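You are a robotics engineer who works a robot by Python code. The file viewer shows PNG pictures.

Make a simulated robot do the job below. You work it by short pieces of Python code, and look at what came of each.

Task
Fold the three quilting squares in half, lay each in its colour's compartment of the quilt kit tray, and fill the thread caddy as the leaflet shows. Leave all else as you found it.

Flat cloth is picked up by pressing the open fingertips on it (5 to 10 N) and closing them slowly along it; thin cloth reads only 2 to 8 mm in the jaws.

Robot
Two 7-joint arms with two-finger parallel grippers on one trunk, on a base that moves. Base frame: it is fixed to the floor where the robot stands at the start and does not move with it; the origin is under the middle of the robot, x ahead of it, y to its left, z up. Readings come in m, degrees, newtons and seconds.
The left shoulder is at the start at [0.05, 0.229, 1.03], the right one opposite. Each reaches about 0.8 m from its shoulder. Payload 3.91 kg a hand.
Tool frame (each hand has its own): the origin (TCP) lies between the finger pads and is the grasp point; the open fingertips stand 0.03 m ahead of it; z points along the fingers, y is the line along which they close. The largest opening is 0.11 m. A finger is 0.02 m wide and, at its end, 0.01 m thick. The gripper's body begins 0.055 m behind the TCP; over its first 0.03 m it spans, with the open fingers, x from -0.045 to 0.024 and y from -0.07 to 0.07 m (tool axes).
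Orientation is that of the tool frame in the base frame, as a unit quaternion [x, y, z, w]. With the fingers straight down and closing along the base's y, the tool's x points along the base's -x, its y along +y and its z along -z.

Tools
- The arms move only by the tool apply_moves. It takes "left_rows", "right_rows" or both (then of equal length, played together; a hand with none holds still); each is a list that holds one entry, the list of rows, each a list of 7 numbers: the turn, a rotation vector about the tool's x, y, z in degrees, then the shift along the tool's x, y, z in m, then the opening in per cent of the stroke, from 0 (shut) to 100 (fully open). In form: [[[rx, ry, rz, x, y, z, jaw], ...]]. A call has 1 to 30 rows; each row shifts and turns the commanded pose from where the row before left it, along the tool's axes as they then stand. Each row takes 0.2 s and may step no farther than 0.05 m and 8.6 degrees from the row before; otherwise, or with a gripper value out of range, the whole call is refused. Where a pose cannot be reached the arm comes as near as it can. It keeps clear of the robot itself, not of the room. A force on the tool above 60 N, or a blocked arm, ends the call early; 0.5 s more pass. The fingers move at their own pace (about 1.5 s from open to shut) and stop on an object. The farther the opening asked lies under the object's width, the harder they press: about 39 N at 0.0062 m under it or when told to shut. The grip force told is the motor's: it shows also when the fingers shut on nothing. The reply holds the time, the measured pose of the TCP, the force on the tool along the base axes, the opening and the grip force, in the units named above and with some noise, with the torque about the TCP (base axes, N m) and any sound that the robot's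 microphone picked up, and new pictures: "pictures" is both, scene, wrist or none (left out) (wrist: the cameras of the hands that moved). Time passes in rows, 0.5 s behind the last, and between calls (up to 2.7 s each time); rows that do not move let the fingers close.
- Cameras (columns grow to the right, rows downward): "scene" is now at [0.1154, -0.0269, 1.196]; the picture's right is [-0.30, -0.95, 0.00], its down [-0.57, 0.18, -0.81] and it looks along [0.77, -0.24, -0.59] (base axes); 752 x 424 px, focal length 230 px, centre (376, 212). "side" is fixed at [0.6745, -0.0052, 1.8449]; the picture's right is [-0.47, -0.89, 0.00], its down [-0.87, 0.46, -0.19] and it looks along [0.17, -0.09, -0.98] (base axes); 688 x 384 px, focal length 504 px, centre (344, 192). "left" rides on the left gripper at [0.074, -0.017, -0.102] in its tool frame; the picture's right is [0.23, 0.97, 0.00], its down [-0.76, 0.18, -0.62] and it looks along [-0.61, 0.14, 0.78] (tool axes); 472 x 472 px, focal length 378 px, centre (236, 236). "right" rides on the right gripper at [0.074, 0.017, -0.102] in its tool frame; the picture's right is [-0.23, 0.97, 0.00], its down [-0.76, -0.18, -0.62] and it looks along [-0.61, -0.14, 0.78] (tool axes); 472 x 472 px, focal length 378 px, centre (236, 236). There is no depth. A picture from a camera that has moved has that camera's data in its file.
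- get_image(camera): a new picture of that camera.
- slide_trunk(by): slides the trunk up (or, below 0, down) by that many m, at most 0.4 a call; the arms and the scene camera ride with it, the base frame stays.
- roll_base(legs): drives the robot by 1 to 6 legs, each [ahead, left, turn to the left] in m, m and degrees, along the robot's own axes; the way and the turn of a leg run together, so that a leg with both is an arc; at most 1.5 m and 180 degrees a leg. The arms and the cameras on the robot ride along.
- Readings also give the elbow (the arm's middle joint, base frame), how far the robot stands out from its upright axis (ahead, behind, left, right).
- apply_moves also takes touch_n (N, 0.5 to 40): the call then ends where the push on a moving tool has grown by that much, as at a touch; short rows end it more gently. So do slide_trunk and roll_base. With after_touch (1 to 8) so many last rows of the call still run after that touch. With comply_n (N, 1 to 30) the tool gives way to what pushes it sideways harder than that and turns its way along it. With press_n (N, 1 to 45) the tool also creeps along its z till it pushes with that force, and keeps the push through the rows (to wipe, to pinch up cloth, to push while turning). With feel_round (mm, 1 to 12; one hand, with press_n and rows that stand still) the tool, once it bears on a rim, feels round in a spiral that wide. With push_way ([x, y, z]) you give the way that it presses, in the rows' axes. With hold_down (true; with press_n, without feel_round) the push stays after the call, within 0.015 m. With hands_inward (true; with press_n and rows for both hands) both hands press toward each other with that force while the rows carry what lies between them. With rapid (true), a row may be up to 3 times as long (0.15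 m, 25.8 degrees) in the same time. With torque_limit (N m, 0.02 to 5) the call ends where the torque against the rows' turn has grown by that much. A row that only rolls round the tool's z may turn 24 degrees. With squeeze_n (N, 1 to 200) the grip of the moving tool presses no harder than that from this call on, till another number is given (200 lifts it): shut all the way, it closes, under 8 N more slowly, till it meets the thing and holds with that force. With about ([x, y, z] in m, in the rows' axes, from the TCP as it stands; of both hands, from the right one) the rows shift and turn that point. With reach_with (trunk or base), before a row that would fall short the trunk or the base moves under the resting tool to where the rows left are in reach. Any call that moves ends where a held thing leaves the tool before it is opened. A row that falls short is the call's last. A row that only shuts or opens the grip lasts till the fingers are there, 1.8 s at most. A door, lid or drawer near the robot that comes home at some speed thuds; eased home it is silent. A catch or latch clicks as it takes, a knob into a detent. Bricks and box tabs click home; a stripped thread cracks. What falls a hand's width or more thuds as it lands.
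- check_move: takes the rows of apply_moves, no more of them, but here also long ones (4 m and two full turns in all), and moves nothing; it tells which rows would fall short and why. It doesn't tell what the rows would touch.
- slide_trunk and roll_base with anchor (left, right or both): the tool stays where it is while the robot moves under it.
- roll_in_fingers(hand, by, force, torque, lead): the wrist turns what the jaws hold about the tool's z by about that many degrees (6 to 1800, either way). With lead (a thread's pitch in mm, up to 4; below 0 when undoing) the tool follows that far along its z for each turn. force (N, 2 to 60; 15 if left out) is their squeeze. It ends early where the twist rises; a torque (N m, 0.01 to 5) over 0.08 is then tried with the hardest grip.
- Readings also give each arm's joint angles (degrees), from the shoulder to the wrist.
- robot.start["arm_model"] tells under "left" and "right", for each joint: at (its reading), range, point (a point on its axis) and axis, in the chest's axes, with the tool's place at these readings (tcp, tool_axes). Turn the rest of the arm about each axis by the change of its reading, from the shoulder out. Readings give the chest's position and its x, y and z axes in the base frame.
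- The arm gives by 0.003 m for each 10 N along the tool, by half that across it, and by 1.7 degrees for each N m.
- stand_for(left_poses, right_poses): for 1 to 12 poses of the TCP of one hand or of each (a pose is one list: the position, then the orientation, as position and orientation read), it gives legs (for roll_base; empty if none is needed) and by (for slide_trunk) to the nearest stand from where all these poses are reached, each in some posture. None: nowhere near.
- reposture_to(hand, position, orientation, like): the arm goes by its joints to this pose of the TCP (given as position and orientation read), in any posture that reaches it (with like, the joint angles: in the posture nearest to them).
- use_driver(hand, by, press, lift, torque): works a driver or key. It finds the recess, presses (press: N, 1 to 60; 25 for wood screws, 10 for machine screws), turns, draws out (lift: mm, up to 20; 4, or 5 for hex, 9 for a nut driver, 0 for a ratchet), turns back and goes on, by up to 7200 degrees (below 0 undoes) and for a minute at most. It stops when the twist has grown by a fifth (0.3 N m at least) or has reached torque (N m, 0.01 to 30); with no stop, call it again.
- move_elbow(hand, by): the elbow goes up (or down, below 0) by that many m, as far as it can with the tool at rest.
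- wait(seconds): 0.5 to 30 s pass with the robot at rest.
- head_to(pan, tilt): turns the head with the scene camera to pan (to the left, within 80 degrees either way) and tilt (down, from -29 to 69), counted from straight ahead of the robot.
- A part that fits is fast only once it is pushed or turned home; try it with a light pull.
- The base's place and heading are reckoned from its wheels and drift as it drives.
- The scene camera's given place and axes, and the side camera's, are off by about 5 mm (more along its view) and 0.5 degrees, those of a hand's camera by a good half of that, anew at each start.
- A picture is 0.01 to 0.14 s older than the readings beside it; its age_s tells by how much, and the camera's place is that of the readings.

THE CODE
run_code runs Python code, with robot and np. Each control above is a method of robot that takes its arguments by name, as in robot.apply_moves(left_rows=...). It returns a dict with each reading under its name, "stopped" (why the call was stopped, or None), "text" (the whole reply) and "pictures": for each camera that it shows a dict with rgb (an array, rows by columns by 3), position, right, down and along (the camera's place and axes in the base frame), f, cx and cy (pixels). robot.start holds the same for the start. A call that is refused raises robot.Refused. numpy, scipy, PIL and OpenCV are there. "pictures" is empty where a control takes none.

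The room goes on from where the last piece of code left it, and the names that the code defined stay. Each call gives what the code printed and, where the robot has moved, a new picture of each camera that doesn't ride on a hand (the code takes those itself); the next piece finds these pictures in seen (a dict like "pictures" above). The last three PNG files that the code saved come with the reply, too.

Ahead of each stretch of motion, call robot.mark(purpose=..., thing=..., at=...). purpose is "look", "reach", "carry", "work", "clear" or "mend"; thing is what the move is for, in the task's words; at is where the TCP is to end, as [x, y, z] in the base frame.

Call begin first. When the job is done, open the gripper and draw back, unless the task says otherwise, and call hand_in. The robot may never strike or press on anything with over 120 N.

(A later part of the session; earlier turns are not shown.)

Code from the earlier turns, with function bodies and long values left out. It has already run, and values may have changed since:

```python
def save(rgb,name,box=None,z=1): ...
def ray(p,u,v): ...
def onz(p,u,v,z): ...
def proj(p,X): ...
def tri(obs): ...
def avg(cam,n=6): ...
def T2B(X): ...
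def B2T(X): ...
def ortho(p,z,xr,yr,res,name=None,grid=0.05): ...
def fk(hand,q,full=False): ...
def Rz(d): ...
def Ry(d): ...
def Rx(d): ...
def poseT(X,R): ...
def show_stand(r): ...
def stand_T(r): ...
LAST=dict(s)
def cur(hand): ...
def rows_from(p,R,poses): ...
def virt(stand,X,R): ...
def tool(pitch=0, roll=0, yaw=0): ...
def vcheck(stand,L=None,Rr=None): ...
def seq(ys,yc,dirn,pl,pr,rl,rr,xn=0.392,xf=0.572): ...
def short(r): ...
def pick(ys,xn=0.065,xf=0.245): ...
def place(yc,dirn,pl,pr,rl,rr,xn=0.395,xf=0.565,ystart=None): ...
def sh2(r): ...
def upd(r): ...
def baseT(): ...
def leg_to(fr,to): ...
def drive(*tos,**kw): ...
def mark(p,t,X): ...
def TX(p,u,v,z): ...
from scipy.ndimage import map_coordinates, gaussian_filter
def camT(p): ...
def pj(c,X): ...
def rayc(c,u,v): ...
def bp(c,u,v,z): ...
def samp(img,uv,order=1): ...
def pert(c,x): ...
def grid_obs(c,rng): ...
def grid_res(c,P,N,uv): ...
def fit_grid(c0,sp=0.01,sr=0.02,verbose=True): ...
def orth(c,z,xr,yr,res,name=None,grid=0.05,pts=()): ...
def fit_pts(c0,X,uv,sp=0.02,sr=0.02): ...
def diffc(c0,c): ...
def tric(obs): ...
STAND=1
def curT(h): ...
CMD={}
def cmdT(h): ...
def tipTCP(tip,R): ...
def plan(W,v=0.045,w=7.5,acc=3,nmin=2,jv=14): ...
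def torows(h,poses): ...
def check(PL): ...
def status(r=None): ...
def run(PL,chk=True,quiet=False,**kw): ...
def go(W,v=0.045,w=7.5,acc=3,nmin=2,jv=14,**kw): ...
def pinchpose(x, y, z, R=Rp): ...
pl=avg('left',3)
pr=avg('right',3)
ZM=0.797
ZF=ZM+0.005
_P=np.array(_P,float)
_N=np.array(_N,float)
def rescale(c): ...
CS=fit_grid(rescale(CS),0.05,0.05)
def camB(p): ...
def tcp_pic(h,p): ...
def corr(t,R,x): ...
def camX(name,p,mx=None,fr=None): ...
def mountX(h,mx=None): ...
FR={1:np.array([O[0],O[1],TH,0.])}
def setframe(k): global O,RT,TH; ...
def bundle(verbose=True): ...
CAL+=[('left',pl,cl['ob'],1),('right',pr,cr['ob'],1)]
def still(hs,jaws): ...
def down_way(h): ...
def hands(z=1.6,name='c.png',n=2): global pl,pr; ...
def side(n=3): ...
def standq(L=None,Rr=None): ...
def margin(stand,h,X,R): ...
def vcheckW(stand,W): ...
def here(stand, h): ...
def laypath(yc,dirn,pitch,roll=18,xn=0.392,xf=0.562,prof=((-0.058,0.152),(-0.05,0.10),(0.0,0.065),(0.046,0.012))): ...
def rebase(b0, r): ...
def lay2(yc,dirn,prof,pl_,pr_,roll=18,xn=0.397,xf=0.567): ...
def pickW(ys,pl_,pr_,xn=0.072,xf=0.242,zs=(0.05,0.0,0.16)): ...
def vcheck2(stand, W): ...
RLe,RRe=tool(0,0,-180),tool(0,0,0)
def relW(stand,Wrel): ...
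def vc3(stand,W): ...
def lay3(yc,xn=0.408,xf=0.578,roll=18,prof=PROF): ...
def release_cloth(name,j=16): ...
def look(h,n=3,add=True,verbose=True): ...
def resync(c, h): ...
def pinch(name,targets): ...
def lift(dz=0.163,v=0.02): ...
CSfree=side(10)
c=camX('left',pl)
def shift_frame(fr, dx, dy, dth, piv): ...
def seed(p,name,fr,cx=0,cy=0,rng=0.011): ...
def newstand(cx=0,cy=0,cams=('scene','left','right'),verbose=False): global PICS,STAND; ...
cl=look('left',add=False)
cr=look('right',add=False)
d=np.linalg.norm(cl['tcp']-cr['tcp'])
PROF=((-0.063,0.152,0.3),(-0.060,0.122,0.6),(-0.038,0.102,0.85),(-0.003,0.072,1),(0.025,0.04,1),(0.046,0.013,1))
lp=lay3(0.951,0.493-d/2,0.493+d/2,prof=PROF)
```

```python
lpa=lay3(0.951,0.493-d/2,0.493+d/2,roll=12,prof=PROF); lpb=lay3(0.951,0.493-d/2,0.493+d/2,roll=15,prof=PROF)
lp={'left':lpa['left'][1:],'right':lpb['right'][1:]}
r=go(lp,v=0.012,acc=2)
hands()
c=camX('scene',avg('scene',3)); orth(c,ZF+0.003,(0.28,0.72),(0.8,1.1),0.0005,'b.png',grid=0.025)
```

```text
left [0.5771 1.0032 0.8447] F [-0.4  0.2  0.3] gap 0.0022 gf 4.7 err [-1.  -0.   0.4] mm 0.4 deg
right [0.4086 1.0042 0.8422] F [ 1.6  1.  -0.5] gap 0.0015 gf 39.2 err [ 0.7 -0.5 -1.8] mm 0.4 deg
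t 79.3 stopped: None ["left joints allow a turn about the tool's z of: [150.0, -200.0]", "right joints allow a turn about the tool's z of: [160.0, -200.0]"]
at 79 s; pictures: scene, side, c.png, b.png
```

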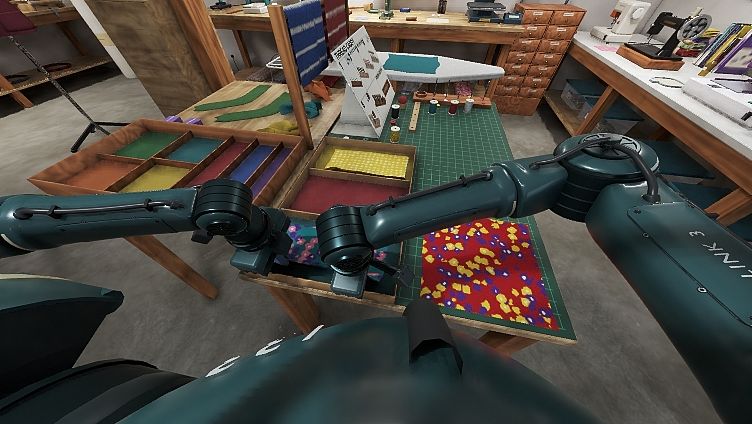

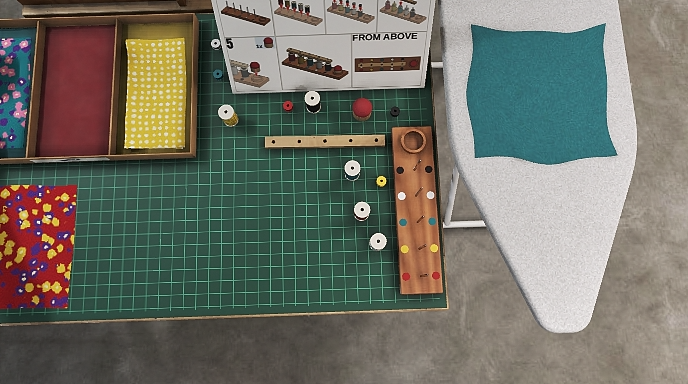

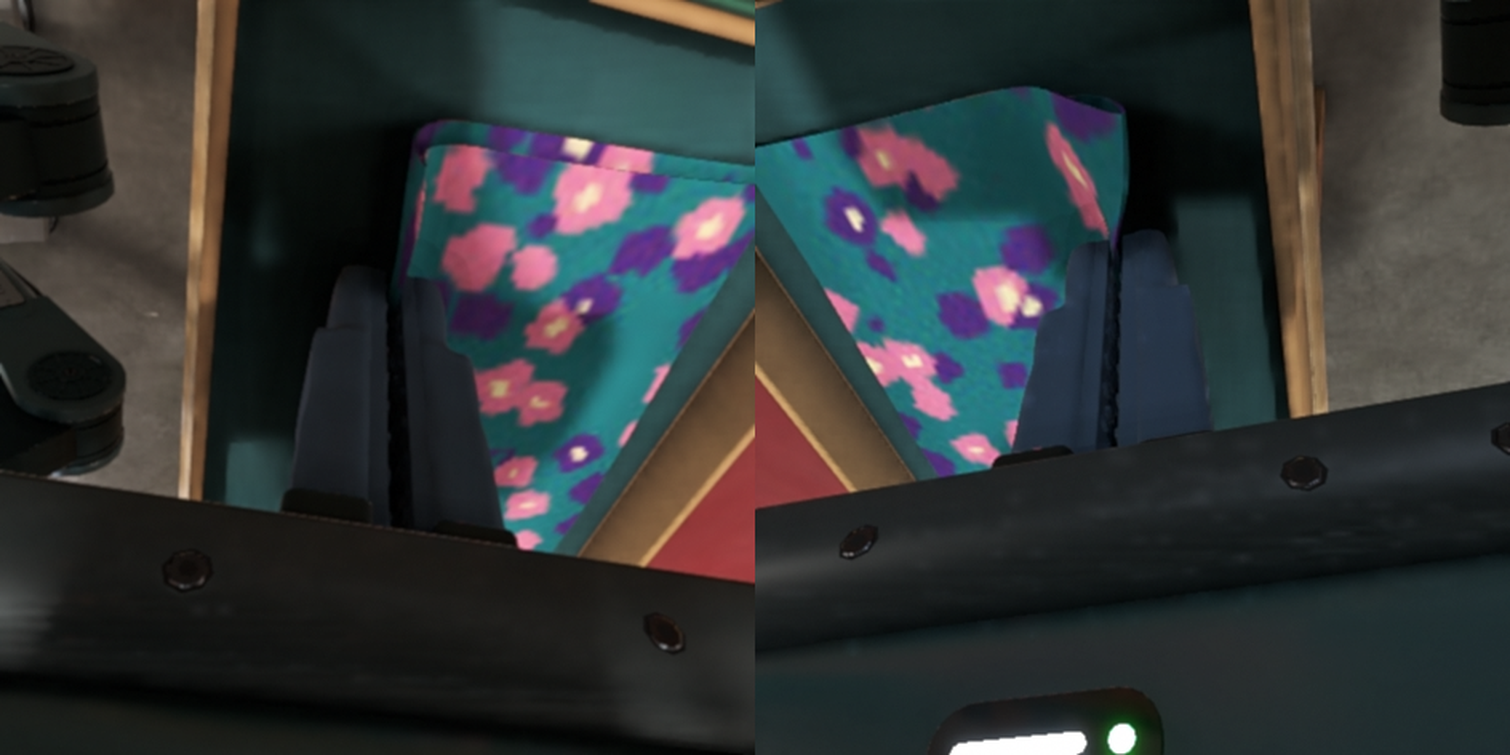

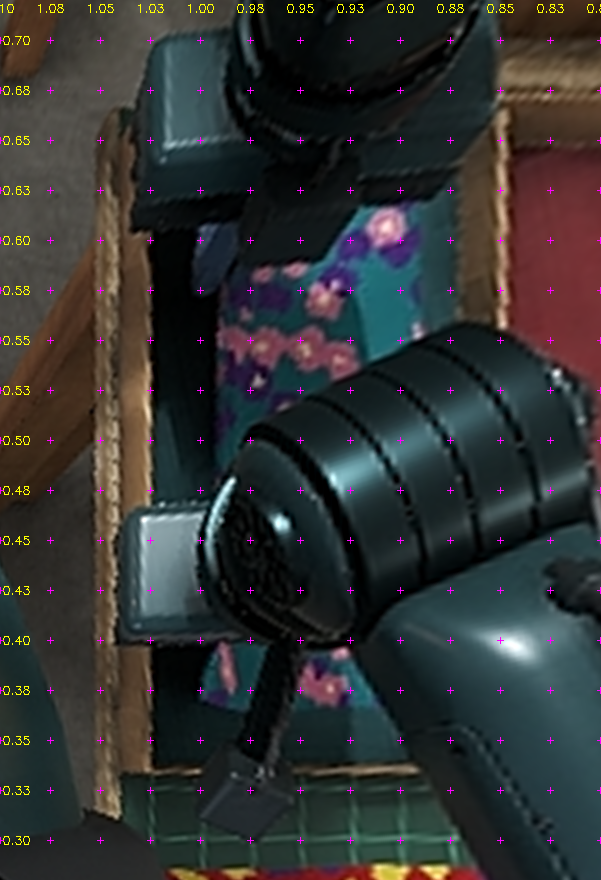

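```python
W={'left':[([0.578,1.005,0.878],Rx(-6)@RLe,16),([0.55,0.985,0.93],Rx(-1)@RLe,22),([0.30,0.91,0.93],RLe,48),([0.242,0.896,0.865],RLe,52)],
   'right':[([0.408,1.008,0.878],Rx(-10)@RRe,16),([0.38,0.985,0.93],Rx(-2)@RRe,22),([0.13,0.912,0.93],RRe,48),([0.072,0.899,0.865],RRe,52)]}
print(check(plan(W)))
assert 'every row' in check(plan(W))
release_cloth('teal quilting square')
r=go({h:W[h][:1] for h in W},v=0.02,acc=2,quiet=True)
mark('reach','red quilting square',[0.242,0.896,0.83])
r=go({h:W[h][1:] for h in W})
cl=look('left'); cr=look('right'); hands()
c=camX('scene',avg('scene',3)); orth(c,ZF+0.003,(0.28,0.72),(0.5,1.1),0.0005,'b.png',grid=0.025)
```

```text
every row is in reach
left [0.2423 0.8958 0.8646] F [ 0.4  0.3 -0.6] gap 0.0564 gf 0.0 err [ 0.3 -0.2 -0.4] mm 0.3 deg
right [0.0713 0.8994 0.8643] F [ 0.2  0.4 -0.6] gap 0.0569 gf 0.1 err [-0.7  0.4 -0.7] mm 0.3 deg
t 83.8 stopped: None ["left joints allow a turn about the tool's z of: [160.0, -190.0]", "right joints allow a turn about the tool's z of: [200.0, -130.0]"]
n 28 med px 0.04 dt mm [ 1.4 -0.8 -0.5] dr deg [ 0.17 -0.04 -0.01]
left true tcp [0.2429 0.8947 0.8651] minus cmd mm [ 0.9 -1.3  0.1] rot [0.14 0.01 0.16]
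n 18 med px 0.03 dt mm [-0.6  0.2 -1.1] dr deg [0.05 0.04 0.01]
right true tcp [0.0706 0.8988 0.8651] minus cmd mm [-1.4 -0.2  0.1] rot [0.16 0.01 0.27]
at 84 s; pictures: scene, side, c.png, b.png
```

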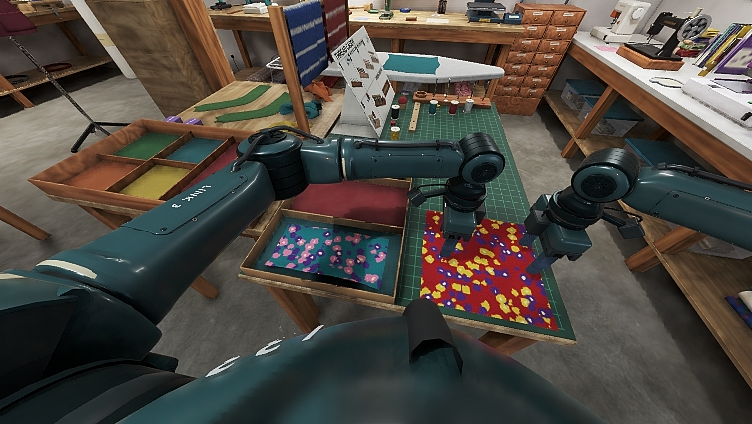

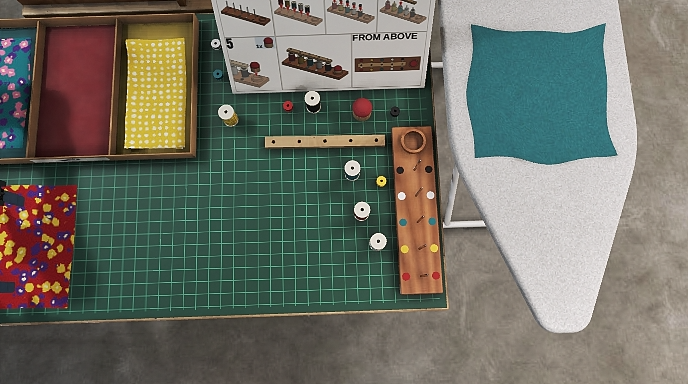

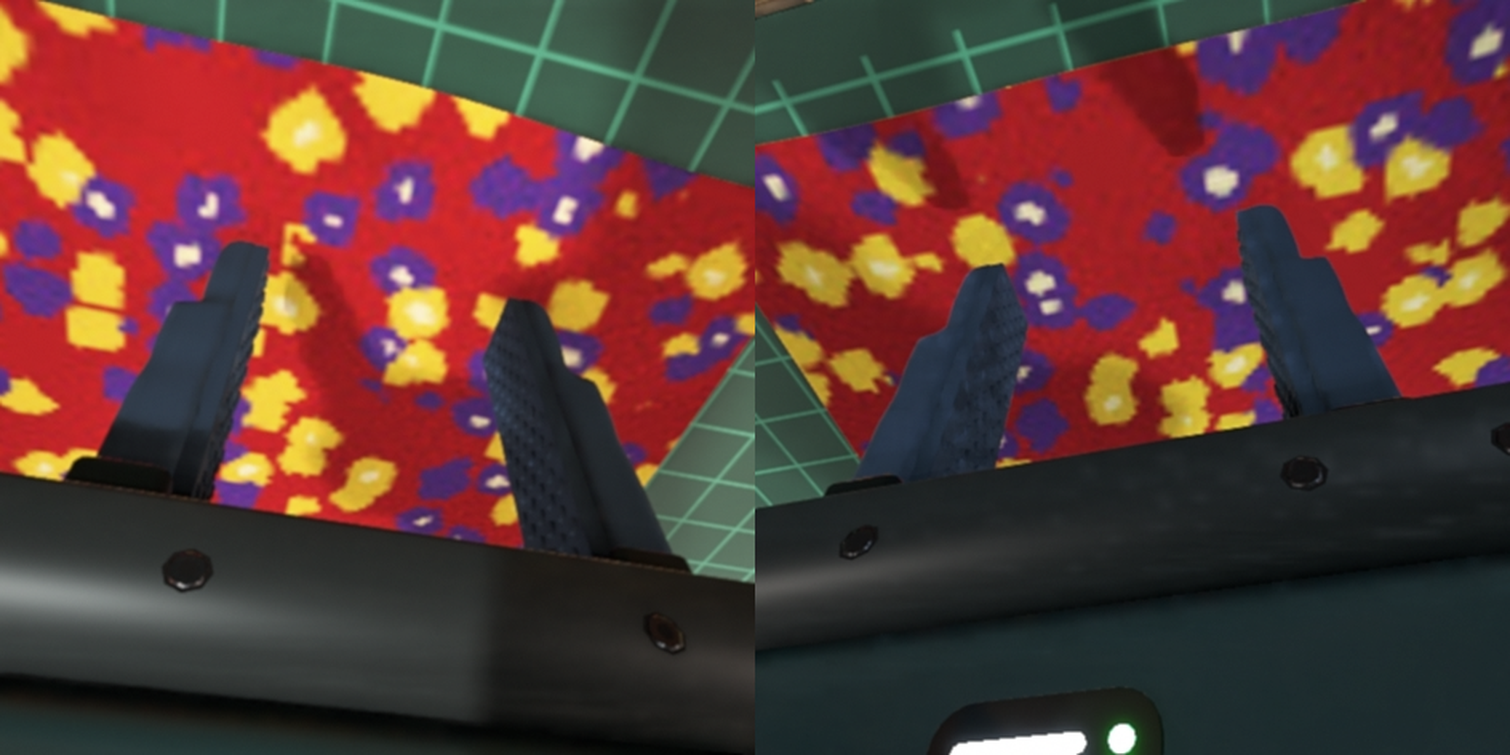

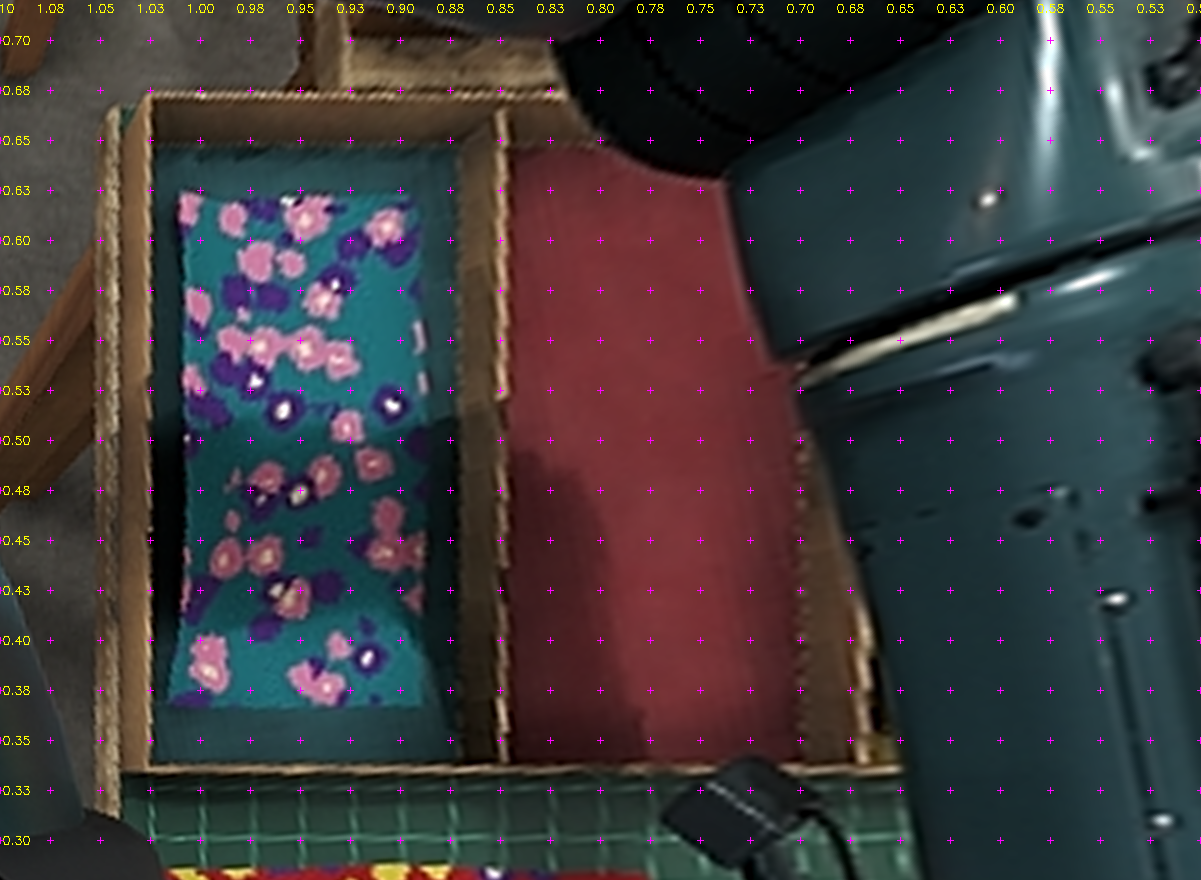

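```python
def pinch(name,targets):
    mark('reach',name,targets['left'][0])
    go({h:[(*targets[h],52)] for h in targets},v=0.02,acc=2,quiet=True)
    keep={h:CMD[h] for h in targets}
    mark('work',name,targets['left'][0]-[0,0,0.004])
    r=run(still(['left','right'],[52]*6+list(np.linspace(52,10,10)[1:])+[0,0]),chk=False,press_n=7,push_way=[0,0,1])
    for h in targets:
        z=cur(h)[0][2]; CMD[h]=(np.r_[keep[h][0][:2],z-0.002],keep[h][1])
    return r
resync(cl,'left');resync(cr,'right')
r=pinch('red quilting square',{'left':(np.array([0.242,0.896,0.833]),RLe),'right':(np.array([0.072,0.899,0.833]),RRe)})
hands(name='a.png')
if min(LAST['left_finger_gap'],LAST['right_finger_gap'])>0.001 and min(LAST['left_grip_force'],LAST['right_grip_force'])>3:
    r=lift(); hands()
```

```text
left [0.2412 0.897  0.8312] F [-1.7 -1.2  8.3] gap 0.0021 gf 8.1 
right [0.0742 0.8992 0.8305] F [0.6 2.7 7.3] gap 0.0021 gf 8.2 
t 93.4 stopped: None ["left joints allow a turn about the tool's z of: [160.0, -200.0]", "right joints allow a turn about the tool's z of: [210.0, -130.0]"]
left [0.2423 0.8967 0.9901] F [ 0.3 -0.1 -0.6] gap 0.0021 gf 7.9 err [ 0.3  0.7 -2.1] mm 0.1 deg
right [0.073  0.8967 0.989 ] F [1.3 0.2 0.4] gap 0.002 gf 8.0 err [ 1.  -2.3 -2.5] mm 0.3 deg
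t 96.2 stopped: None ["left joints allow a turn about the tool's z of: [160.0, -180.0]", "right joints allow a turn about the tool's z of: [200.0, -130.0]"]
at 97 s; pictures: scene, side, a.png, c.png
```

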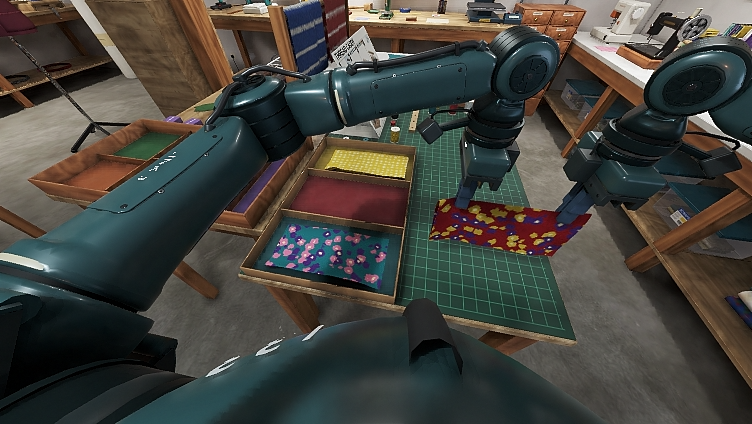

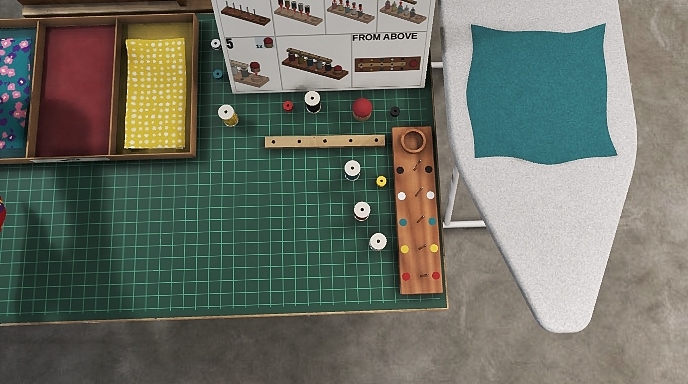

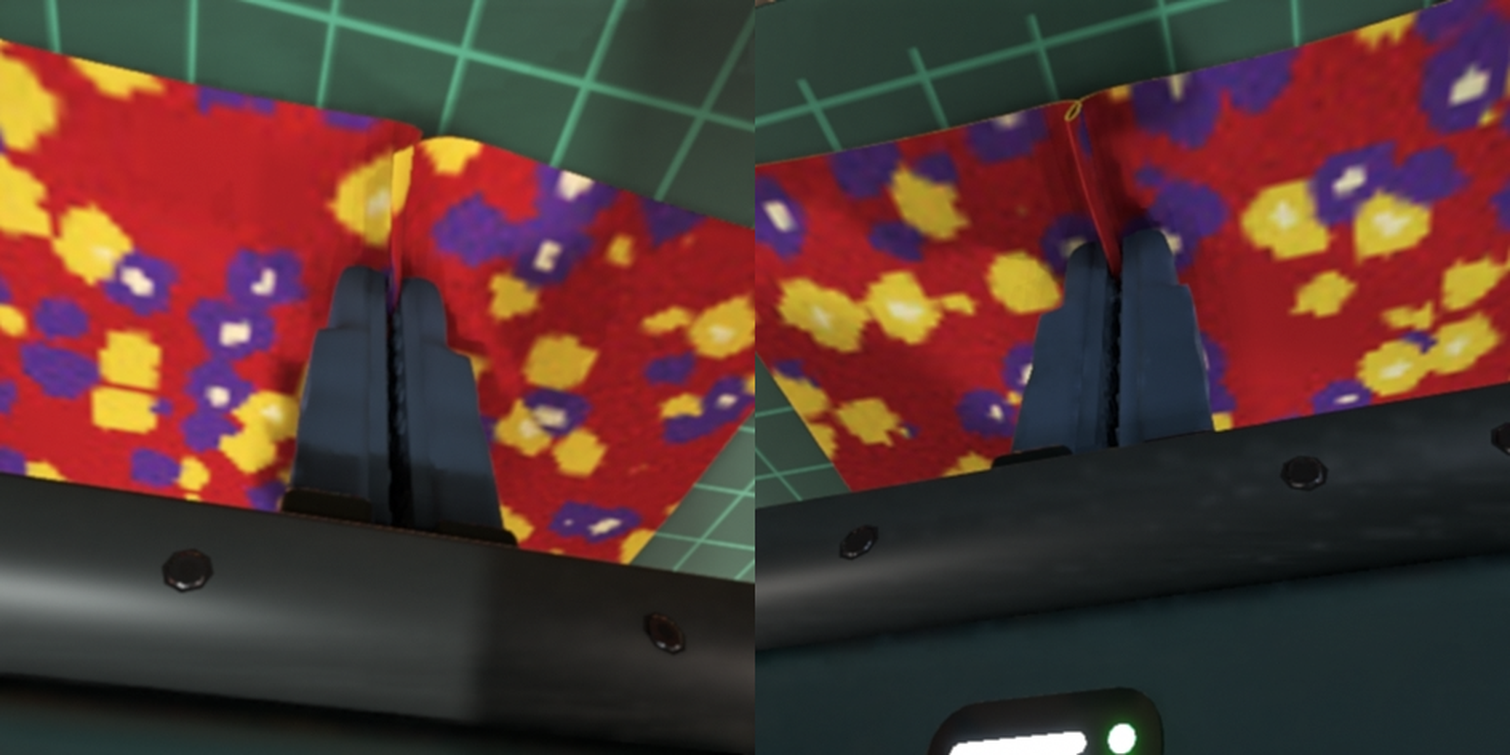

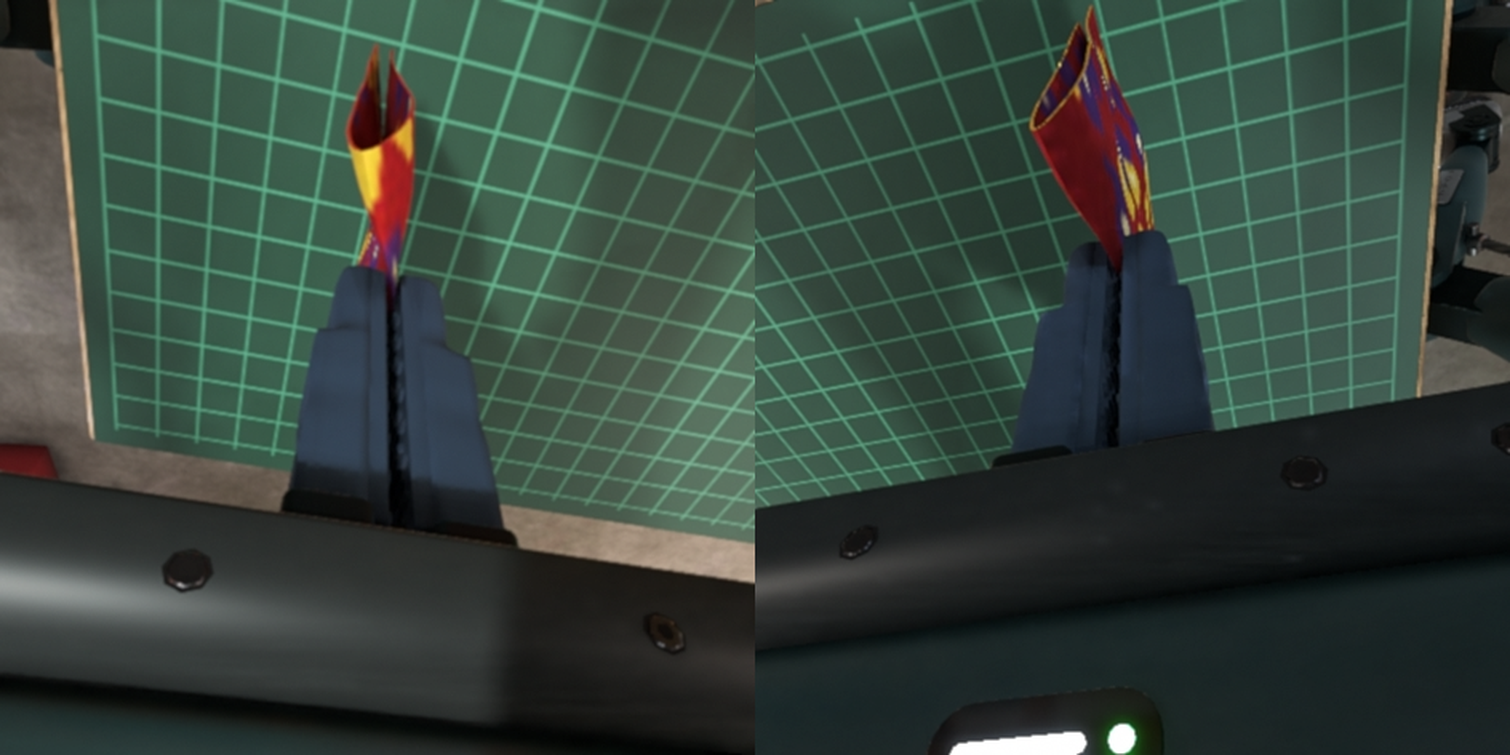

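```python
cl=look('left'); cr=look('right'); resync(cl,'left'); resync(cr,'right')
d=np.linalg.norm(cl['tcp']-cr['tcp']); print(d)
PROF=((-0.062,0.152,0.5),(-0.059,0.122,0.7),(-0.037,0.102,0.85),(-0.002,0.072,1),(0.026,0.04,1),(0.047,0.013,1))
lp=lay3(0.779,0.490-d/2,0.490+d/2,prof=PROF)
t=check(plan(lp)); print(t); assert 'every row' in t
mark('carry','red quilting square',lp['left'][-1][0])
r=go({h:lp[h][:1] for h in lp},v=0.035,acc=4,quiet=True)
hands(name='a.png')
r=go({h:lp[h][1:] for h in lp},v=0.012,acc=2)
hands()
orth(side(),ZF+0.003,(0.28,0.72),(0.6,1.0),0.0005,'b.png',grid=0.025)
```

```text
n 516 med px 0.03 dt mm [ 0.2 -1.5  0. ] dr deg [-0.04  0.06  0.06]
left true tcp [0.2426 0.8965 0.9903] minus cmd mm [ 0.6  0.5 -1.9] rot [-0.02 -0.09 -0.04]
n 477 med px 0.04 dt mm [-1.2 -0.3  0. ] dr deg [-0.   -0.05 -0.05]
right true tcp [0.073  0.8981 0.9896] minus cmd mm [ 1.  -0.9 -1.9] rot [-0.2  -0.16 -0.04]
0.16959173313795065
every row is in reach
left [0.5754 0.8349 0.8435] F [-0.3  0.1 -0.4] gap 0.0021 gf 8.1 err [ 0.6 -0.4 -0. ] mm 0.3 deg
right [0.4047 0.8345 0.8436] F [ 0.1 -0.7  0. ] gap 0.002 gf 7.7 err [-0.5 -0.7  0.1] mm 0.3 deg
t 104.6 stopped: None ["left joints allow a turn about the tool's z of: [140.0, -290.0]", "right joints allow a turn about the tool's z of: [220.0, -170.0]"]
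at 105 s; pictures: scene, side, a.png, c.png, b.png
```

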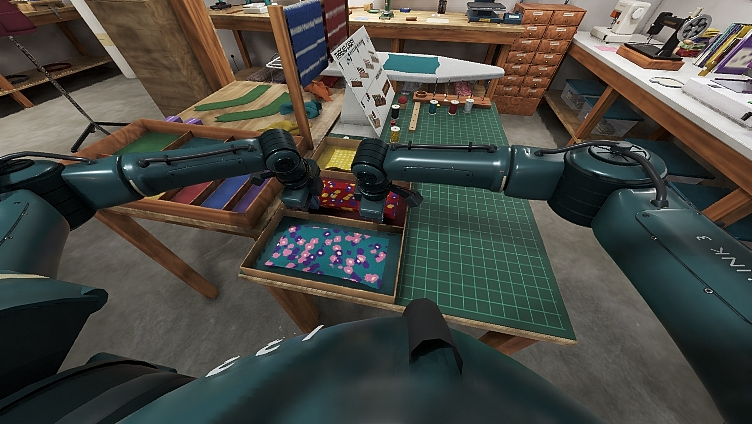

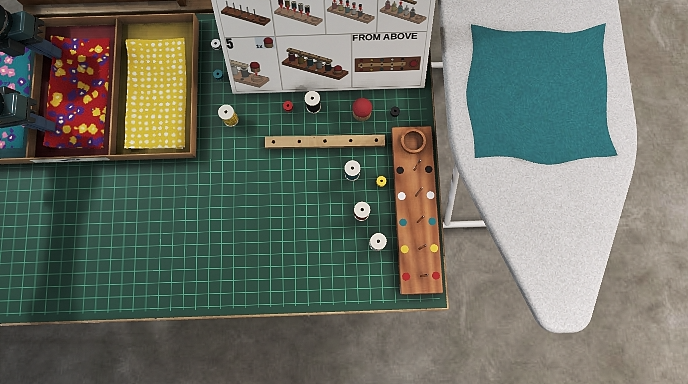

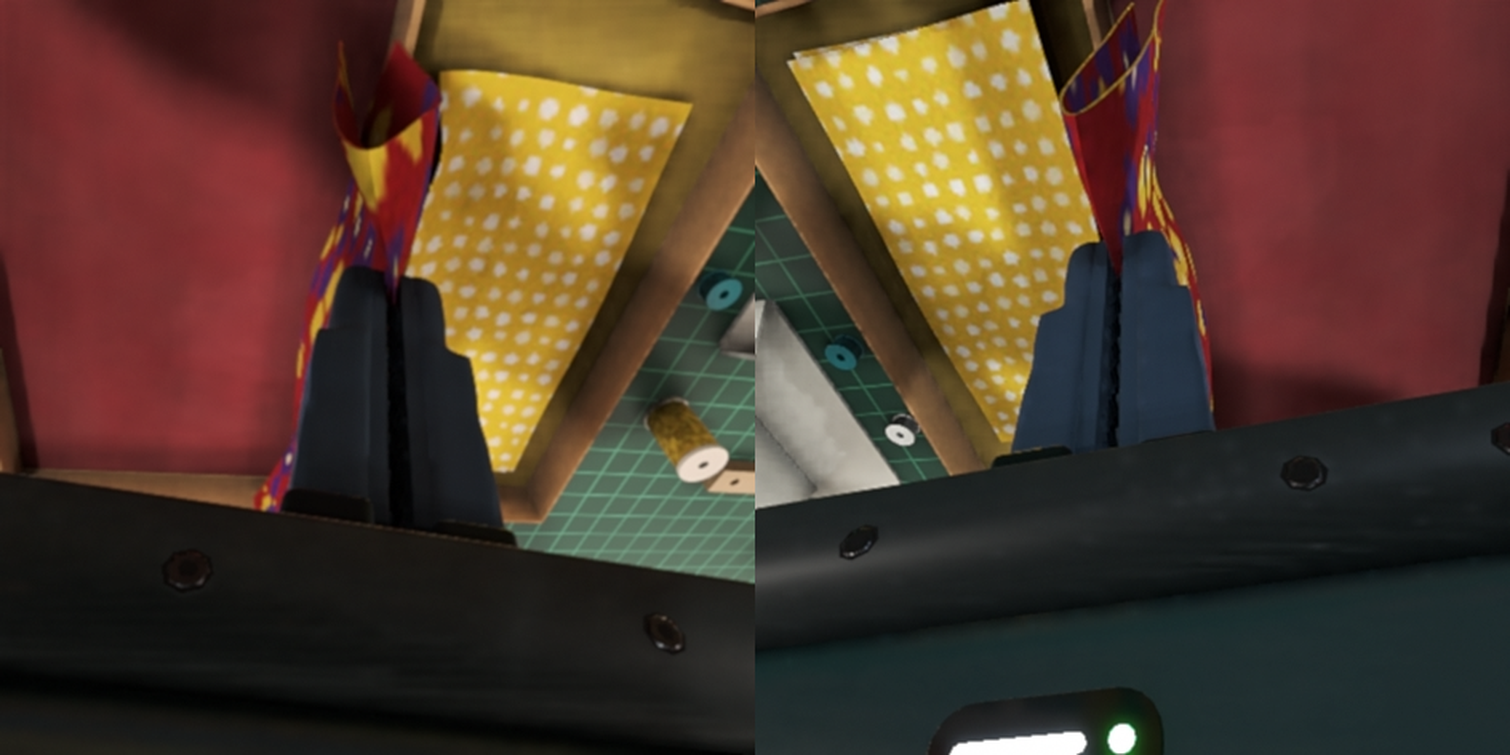

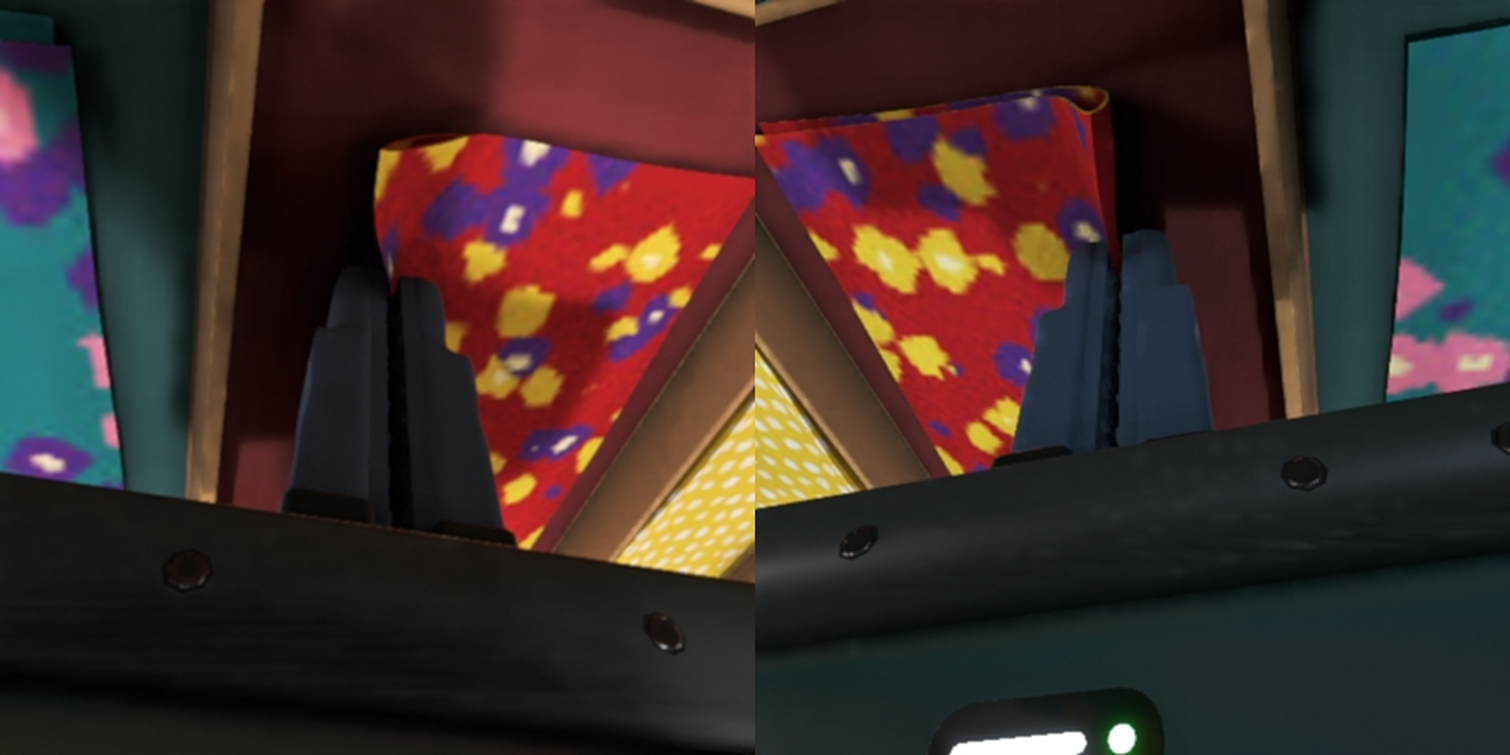

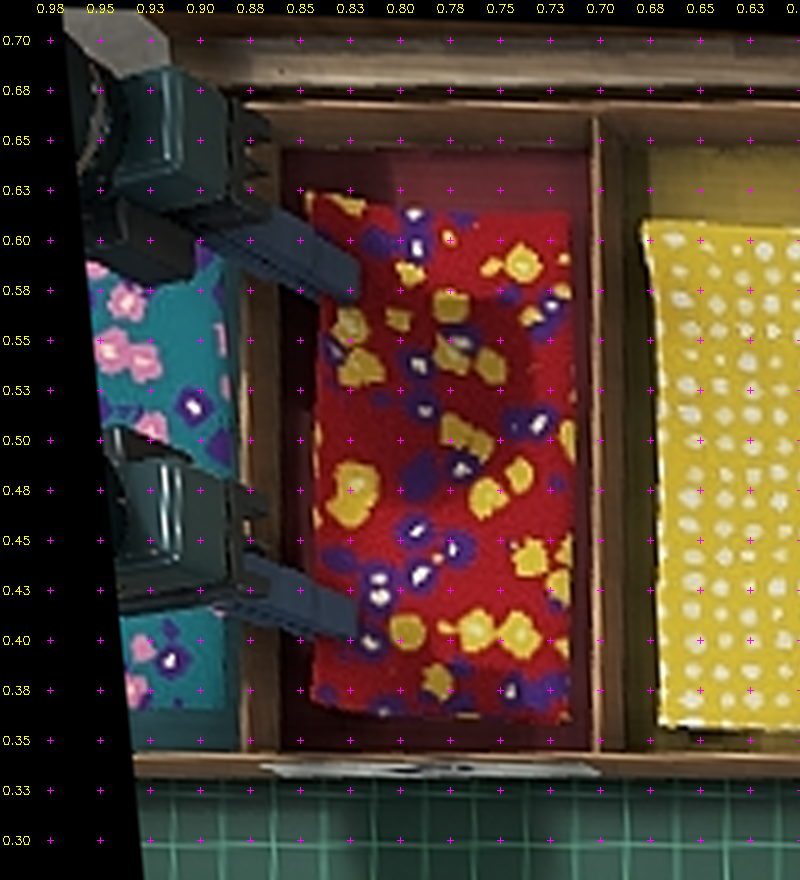

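```python
p3=avg('scene',8); c3s=fit_grid(camX('scene',p3),0.003,0.003)
save(c3s['rgb'],'a.png',(315,15,495,155),7)
CS2=fit_grid(CSfree,0.003,0.003)
save(CS2['rgb'],'b.png',(200,20,460,305),4.5)
SC={k:None for k in FR}
for a,p,ob,k in CAL:
    if a=='scene': SC[k]=fit_grid(camX(a,p,None,FR[k]),0.003,0.003)
save(SC[2]['rgb'],'c.png',(440,60,752,380),4)
```

```text
n 995 med px 0.15 dt mm [-0.6  0.3 -0.4] dr deg [-0.01  0.02  0.01]
n 1571 med px 0.21 dt mm [ 0.3 -0.2  0.1] dr deg [-0.02 -0.01 -0.  ]
n 474 med px 0.14 dt mm [0.8 0.4 0.2] dr deg [-0.01  0.    0.01]
n 878 med px 0.12 dt mm [-0.2  0.1  0.2] dr deg [0.01 0.01 0.  ]
n 607 med px 0.17 dt mm [-0.6  0.7 -0.2] dr deg [ 0.   -0.   -0.01]
at 105 s; pictures: a.png, b.png, c.png
```

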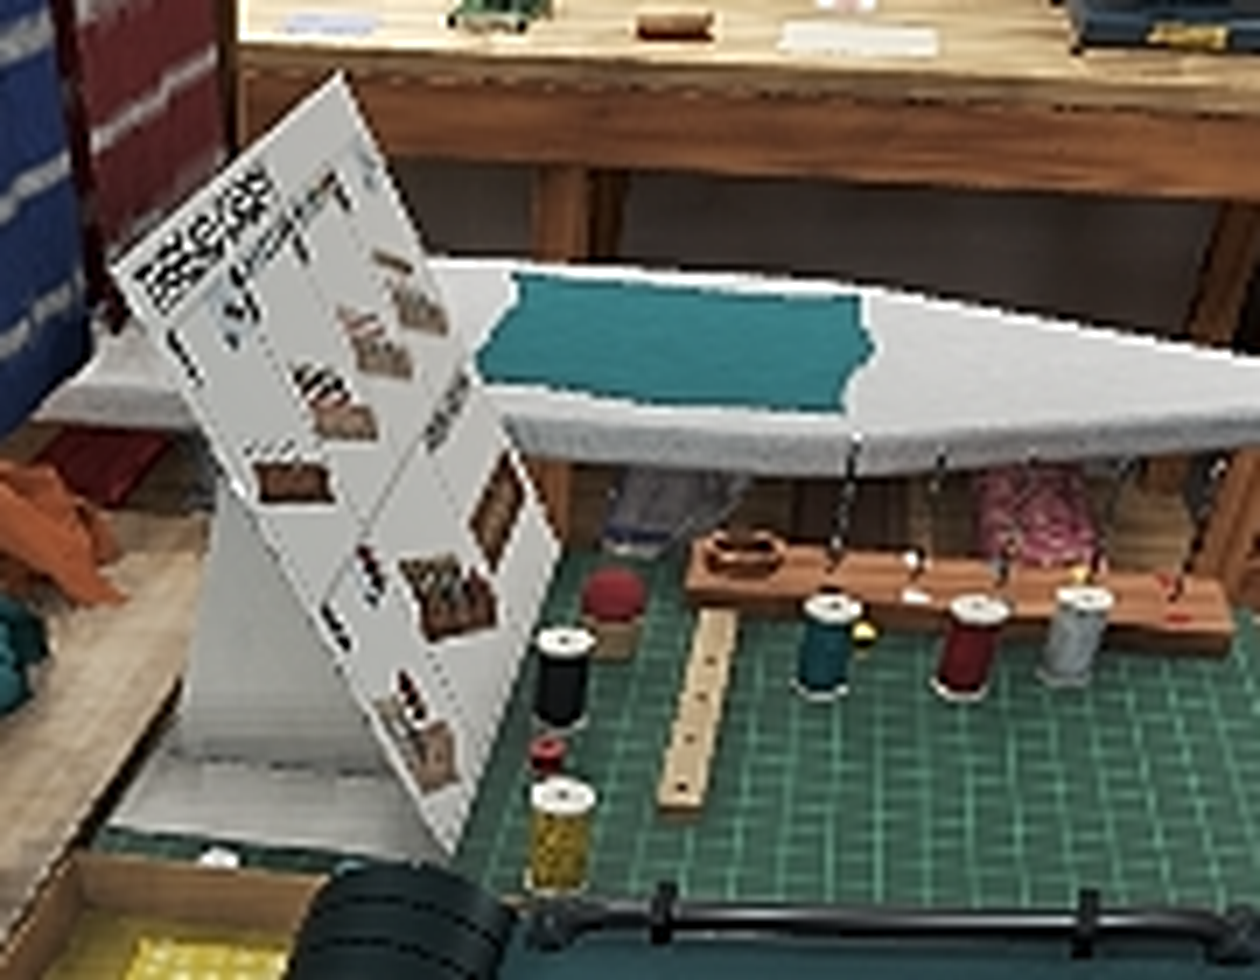

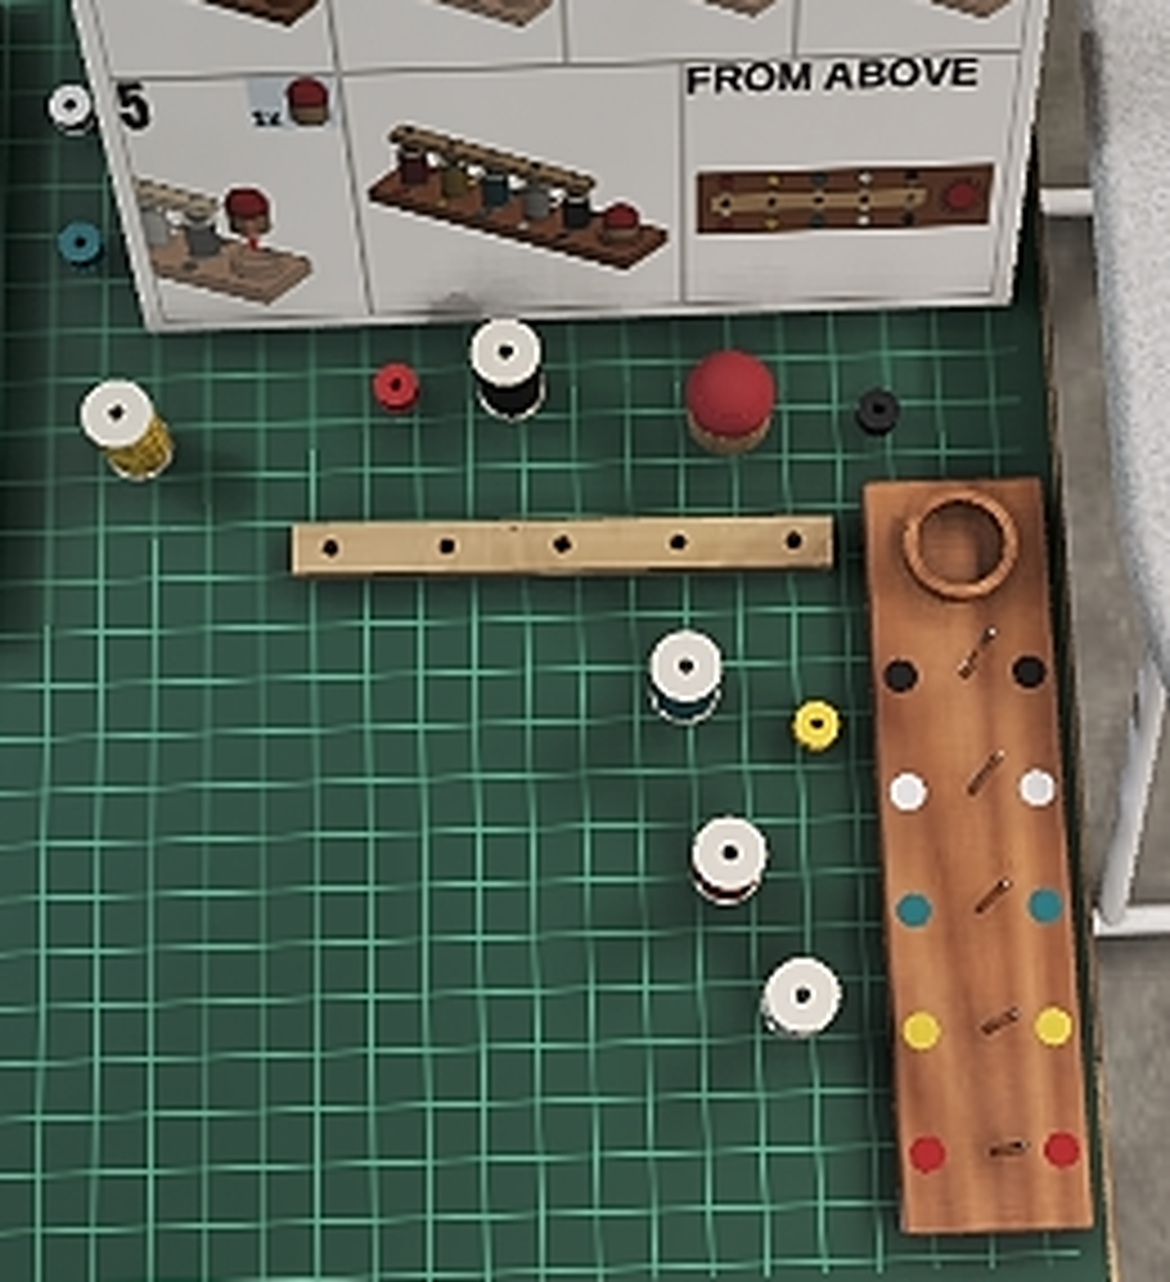

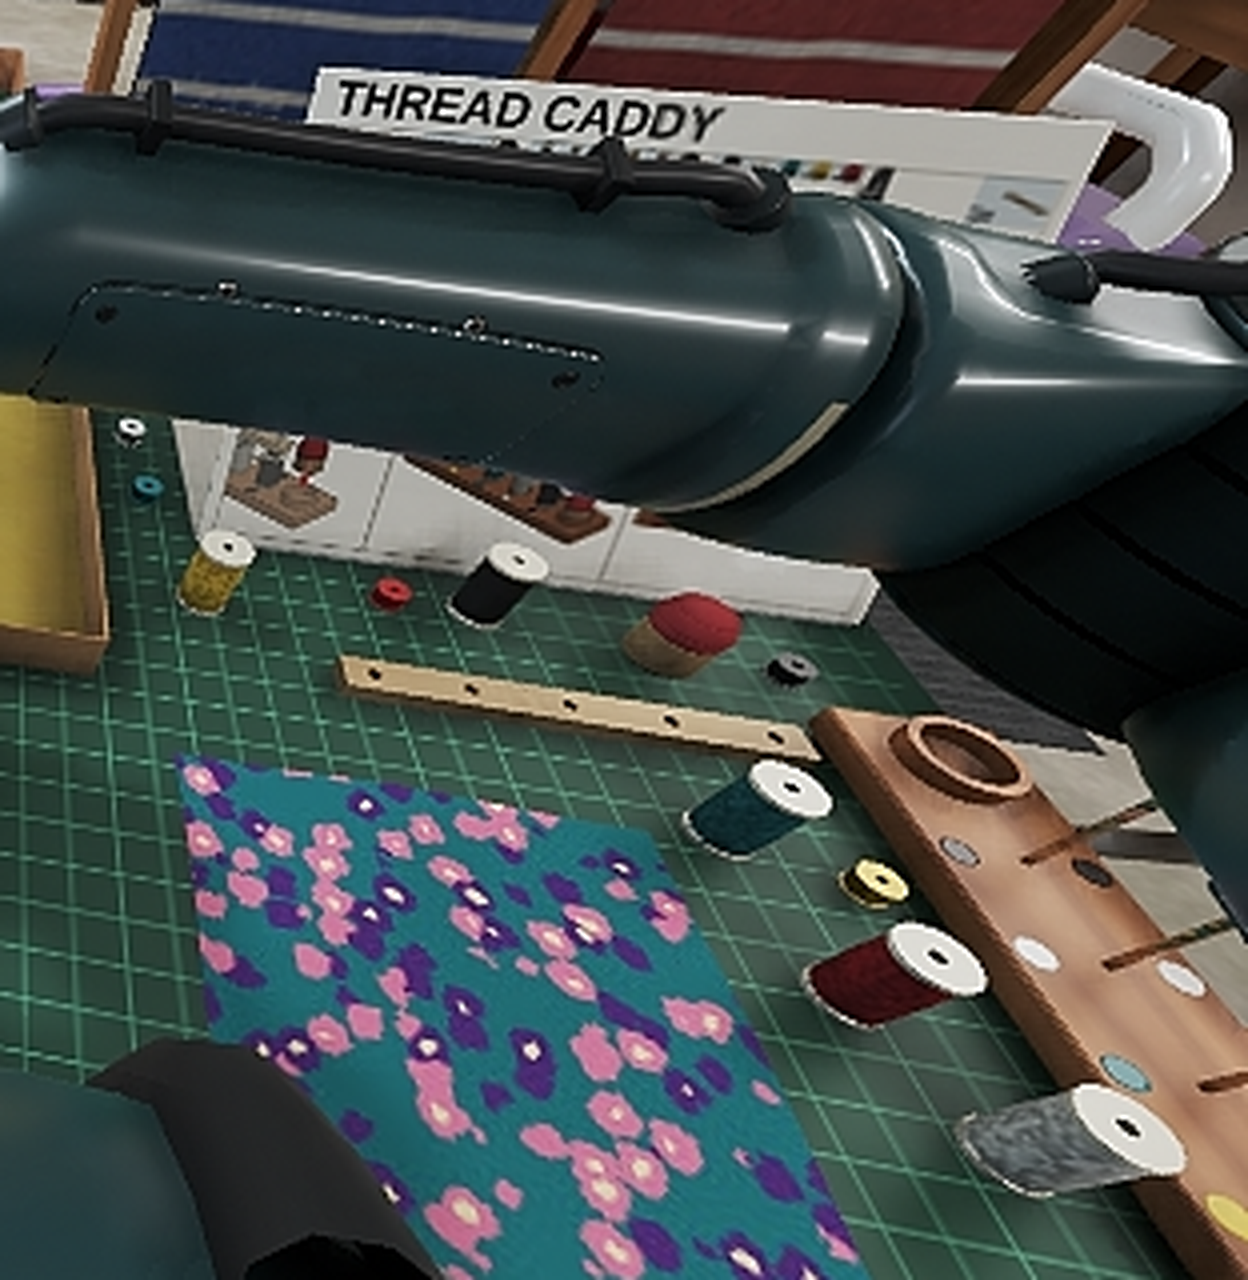

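```python
S_=lambda u,v:(CS2,200+u/4.5,20+v/4.5); C2=lambda u,v:(SC[2],440+u/4,60+v/4); C3=lambda u,v:(c3s,315+u/7,15+v/7)
items={'sp_yellow':[S_(116,412),C2(228,547),C3(562,795)],'sp_black':[S_(505,351),C2(518,561),C3(565,640)],'sp_teal':[S_(686,666),C2(792,788),C3(833,606)],
'sp_red':[S_(730,852),C2(938,957),C3(979,607)],'sp_white':[S_(803,995),C2(1129,1128),C3(1084,598)],
'bo_white':[S_(70,104),C2(132,428)],'bo_teal':[S_(80,242),C2(148,485)],'bo_red':[S_(396,384),C2(393,589),C3(547,746)],'bo_black':[S_(879,409),C2(797,665)],'bo_yellow':[S_(817,723),C2(883,881)],
'bar0':[S_(331,547),C2(374,674),C3(683,787)],'bar1':[S_(447,546),C2(472,689),C3(690,738)],'bar2':[S_(562,544),C2(570,705),C3(701,696)],'bar3':[S_(678,542),C2(671,721),C3(711,660)],'bar4':[S_(794,541),C2(776,737)],
'pinb_black':[S_(964,674),C2(1027,860),C3(834,565)],'pinb_white':[S_(972,790),C2(1108,965)],'pinb_teal':[S_(980,909),C2(1202,1085)],'pinb_red':[S_(993,1151),C3(1176,598)],
'pint_black':[S_(992,633),C3(857,438)],'pint_red':[S_(1021,1147),C3(1221,462)],
'dot_blackL':[S_(900,676),C2(959,851)],'dot_whiteL':[S_(908,791),C2(1036,953),C3(915,597)],'cup':[S_(961,543),C2(964,755),C3(744,547)],
'leafTL':[C2(319,68),C3(108,265)],'leafTR':[C2(1117,121),C3(339,70)],'leafBL':[S_(146,331),C3(452,858)],'leafBR':[S_(1012,303),C2(862,624)],'cush':[S_(730,392),C2(697,620),C3(613,590)]}
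POS={}
for k,ob in items.items():
    X,e=tric(ob); POS[k]=X; print(k,X,'h %.4f'%(X[2]-ZM),np.abs(np.array(e)).max())
```

```text
sp_yellow [0.4166 0.4443 0.8472] h 0.0502 0.2
sp_black [0.4403 0.264  0.8467] h 0.0497 0.3
sp_teal [0.2874 0.1852 0.8469] h 0.0499 0.1
sp_red [0.2013 0.1689 0.847 ] h 0.0500 0.2
sp_white [0.137  0.139  0.8463] h 0.0493 0.7
bo_white [0.5923 0.4777 0.8072] h 0.0102 0.2
bo_teal [0.5192 0.472  0.8086] h 0.0116 0.0
bo_red [0.4405 0.3192 0.8089] h 0.0119 0.3
bo_black [0.4205 0.087  0.8084] h 0.0114 0.1
bo_yellow [0.2667 0.1239 0.8083] h 0.0113 0.2
bar0 [0.3596 0.3511 0.8093] h 0.0123 0.3
bar1 [0.3591 0.2955 0.81  ] h 0.0130 0.2
bar2 [0.3576 0.2411 0.8101] h 0.0131 0.3
bar3 [0.3565 0.1861 0.809 ] h 0.0120 0.3
bar4 [0.3558 0.131  0.8094] h 0.0124 0.1
pinb_black [0.2856 0.0561 0.8208] h 0.0238 0.8
pinb_white [0.2312 0.0551 0.8177] h 0.0207 0.1
pinb_teal [0.1766 0.0549 0.8172] h 0.0202 0.4
pinb_red [0.0661 0.056  0.819 ] h 0.0220 0.4
pint_black [0.2856 0.0542 0.8978] h 0.1008 0.2
pint_red [0.0664 0.0564 0.9001] h 0.1031 0.0
dot_blackL [0.2863 0.0852 0.8177] h 0.0207 0.0
dot_whiteL [0.2318 0.0844 0.817 ] h 0.0200 0.2
cup [0.3466 0.0547 0.8274] h 0.0304 0.5
leafTL [0.6265 0.4404 1.062 ] h 0.2650 0.4
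leafTR [0.6245 0.0192 1.0631] h 0.2661 0.1
leafBL [0.4736 0.4405 0.8035] h 0.0065 0.2
leafBR [0.474  0.0186 0.8035] h 0.0065 0.1
cush [0.4224 0.1597 0.8339] h 0.0369 0.5
at 105 s; pictures: none, as the robot has not moved
```

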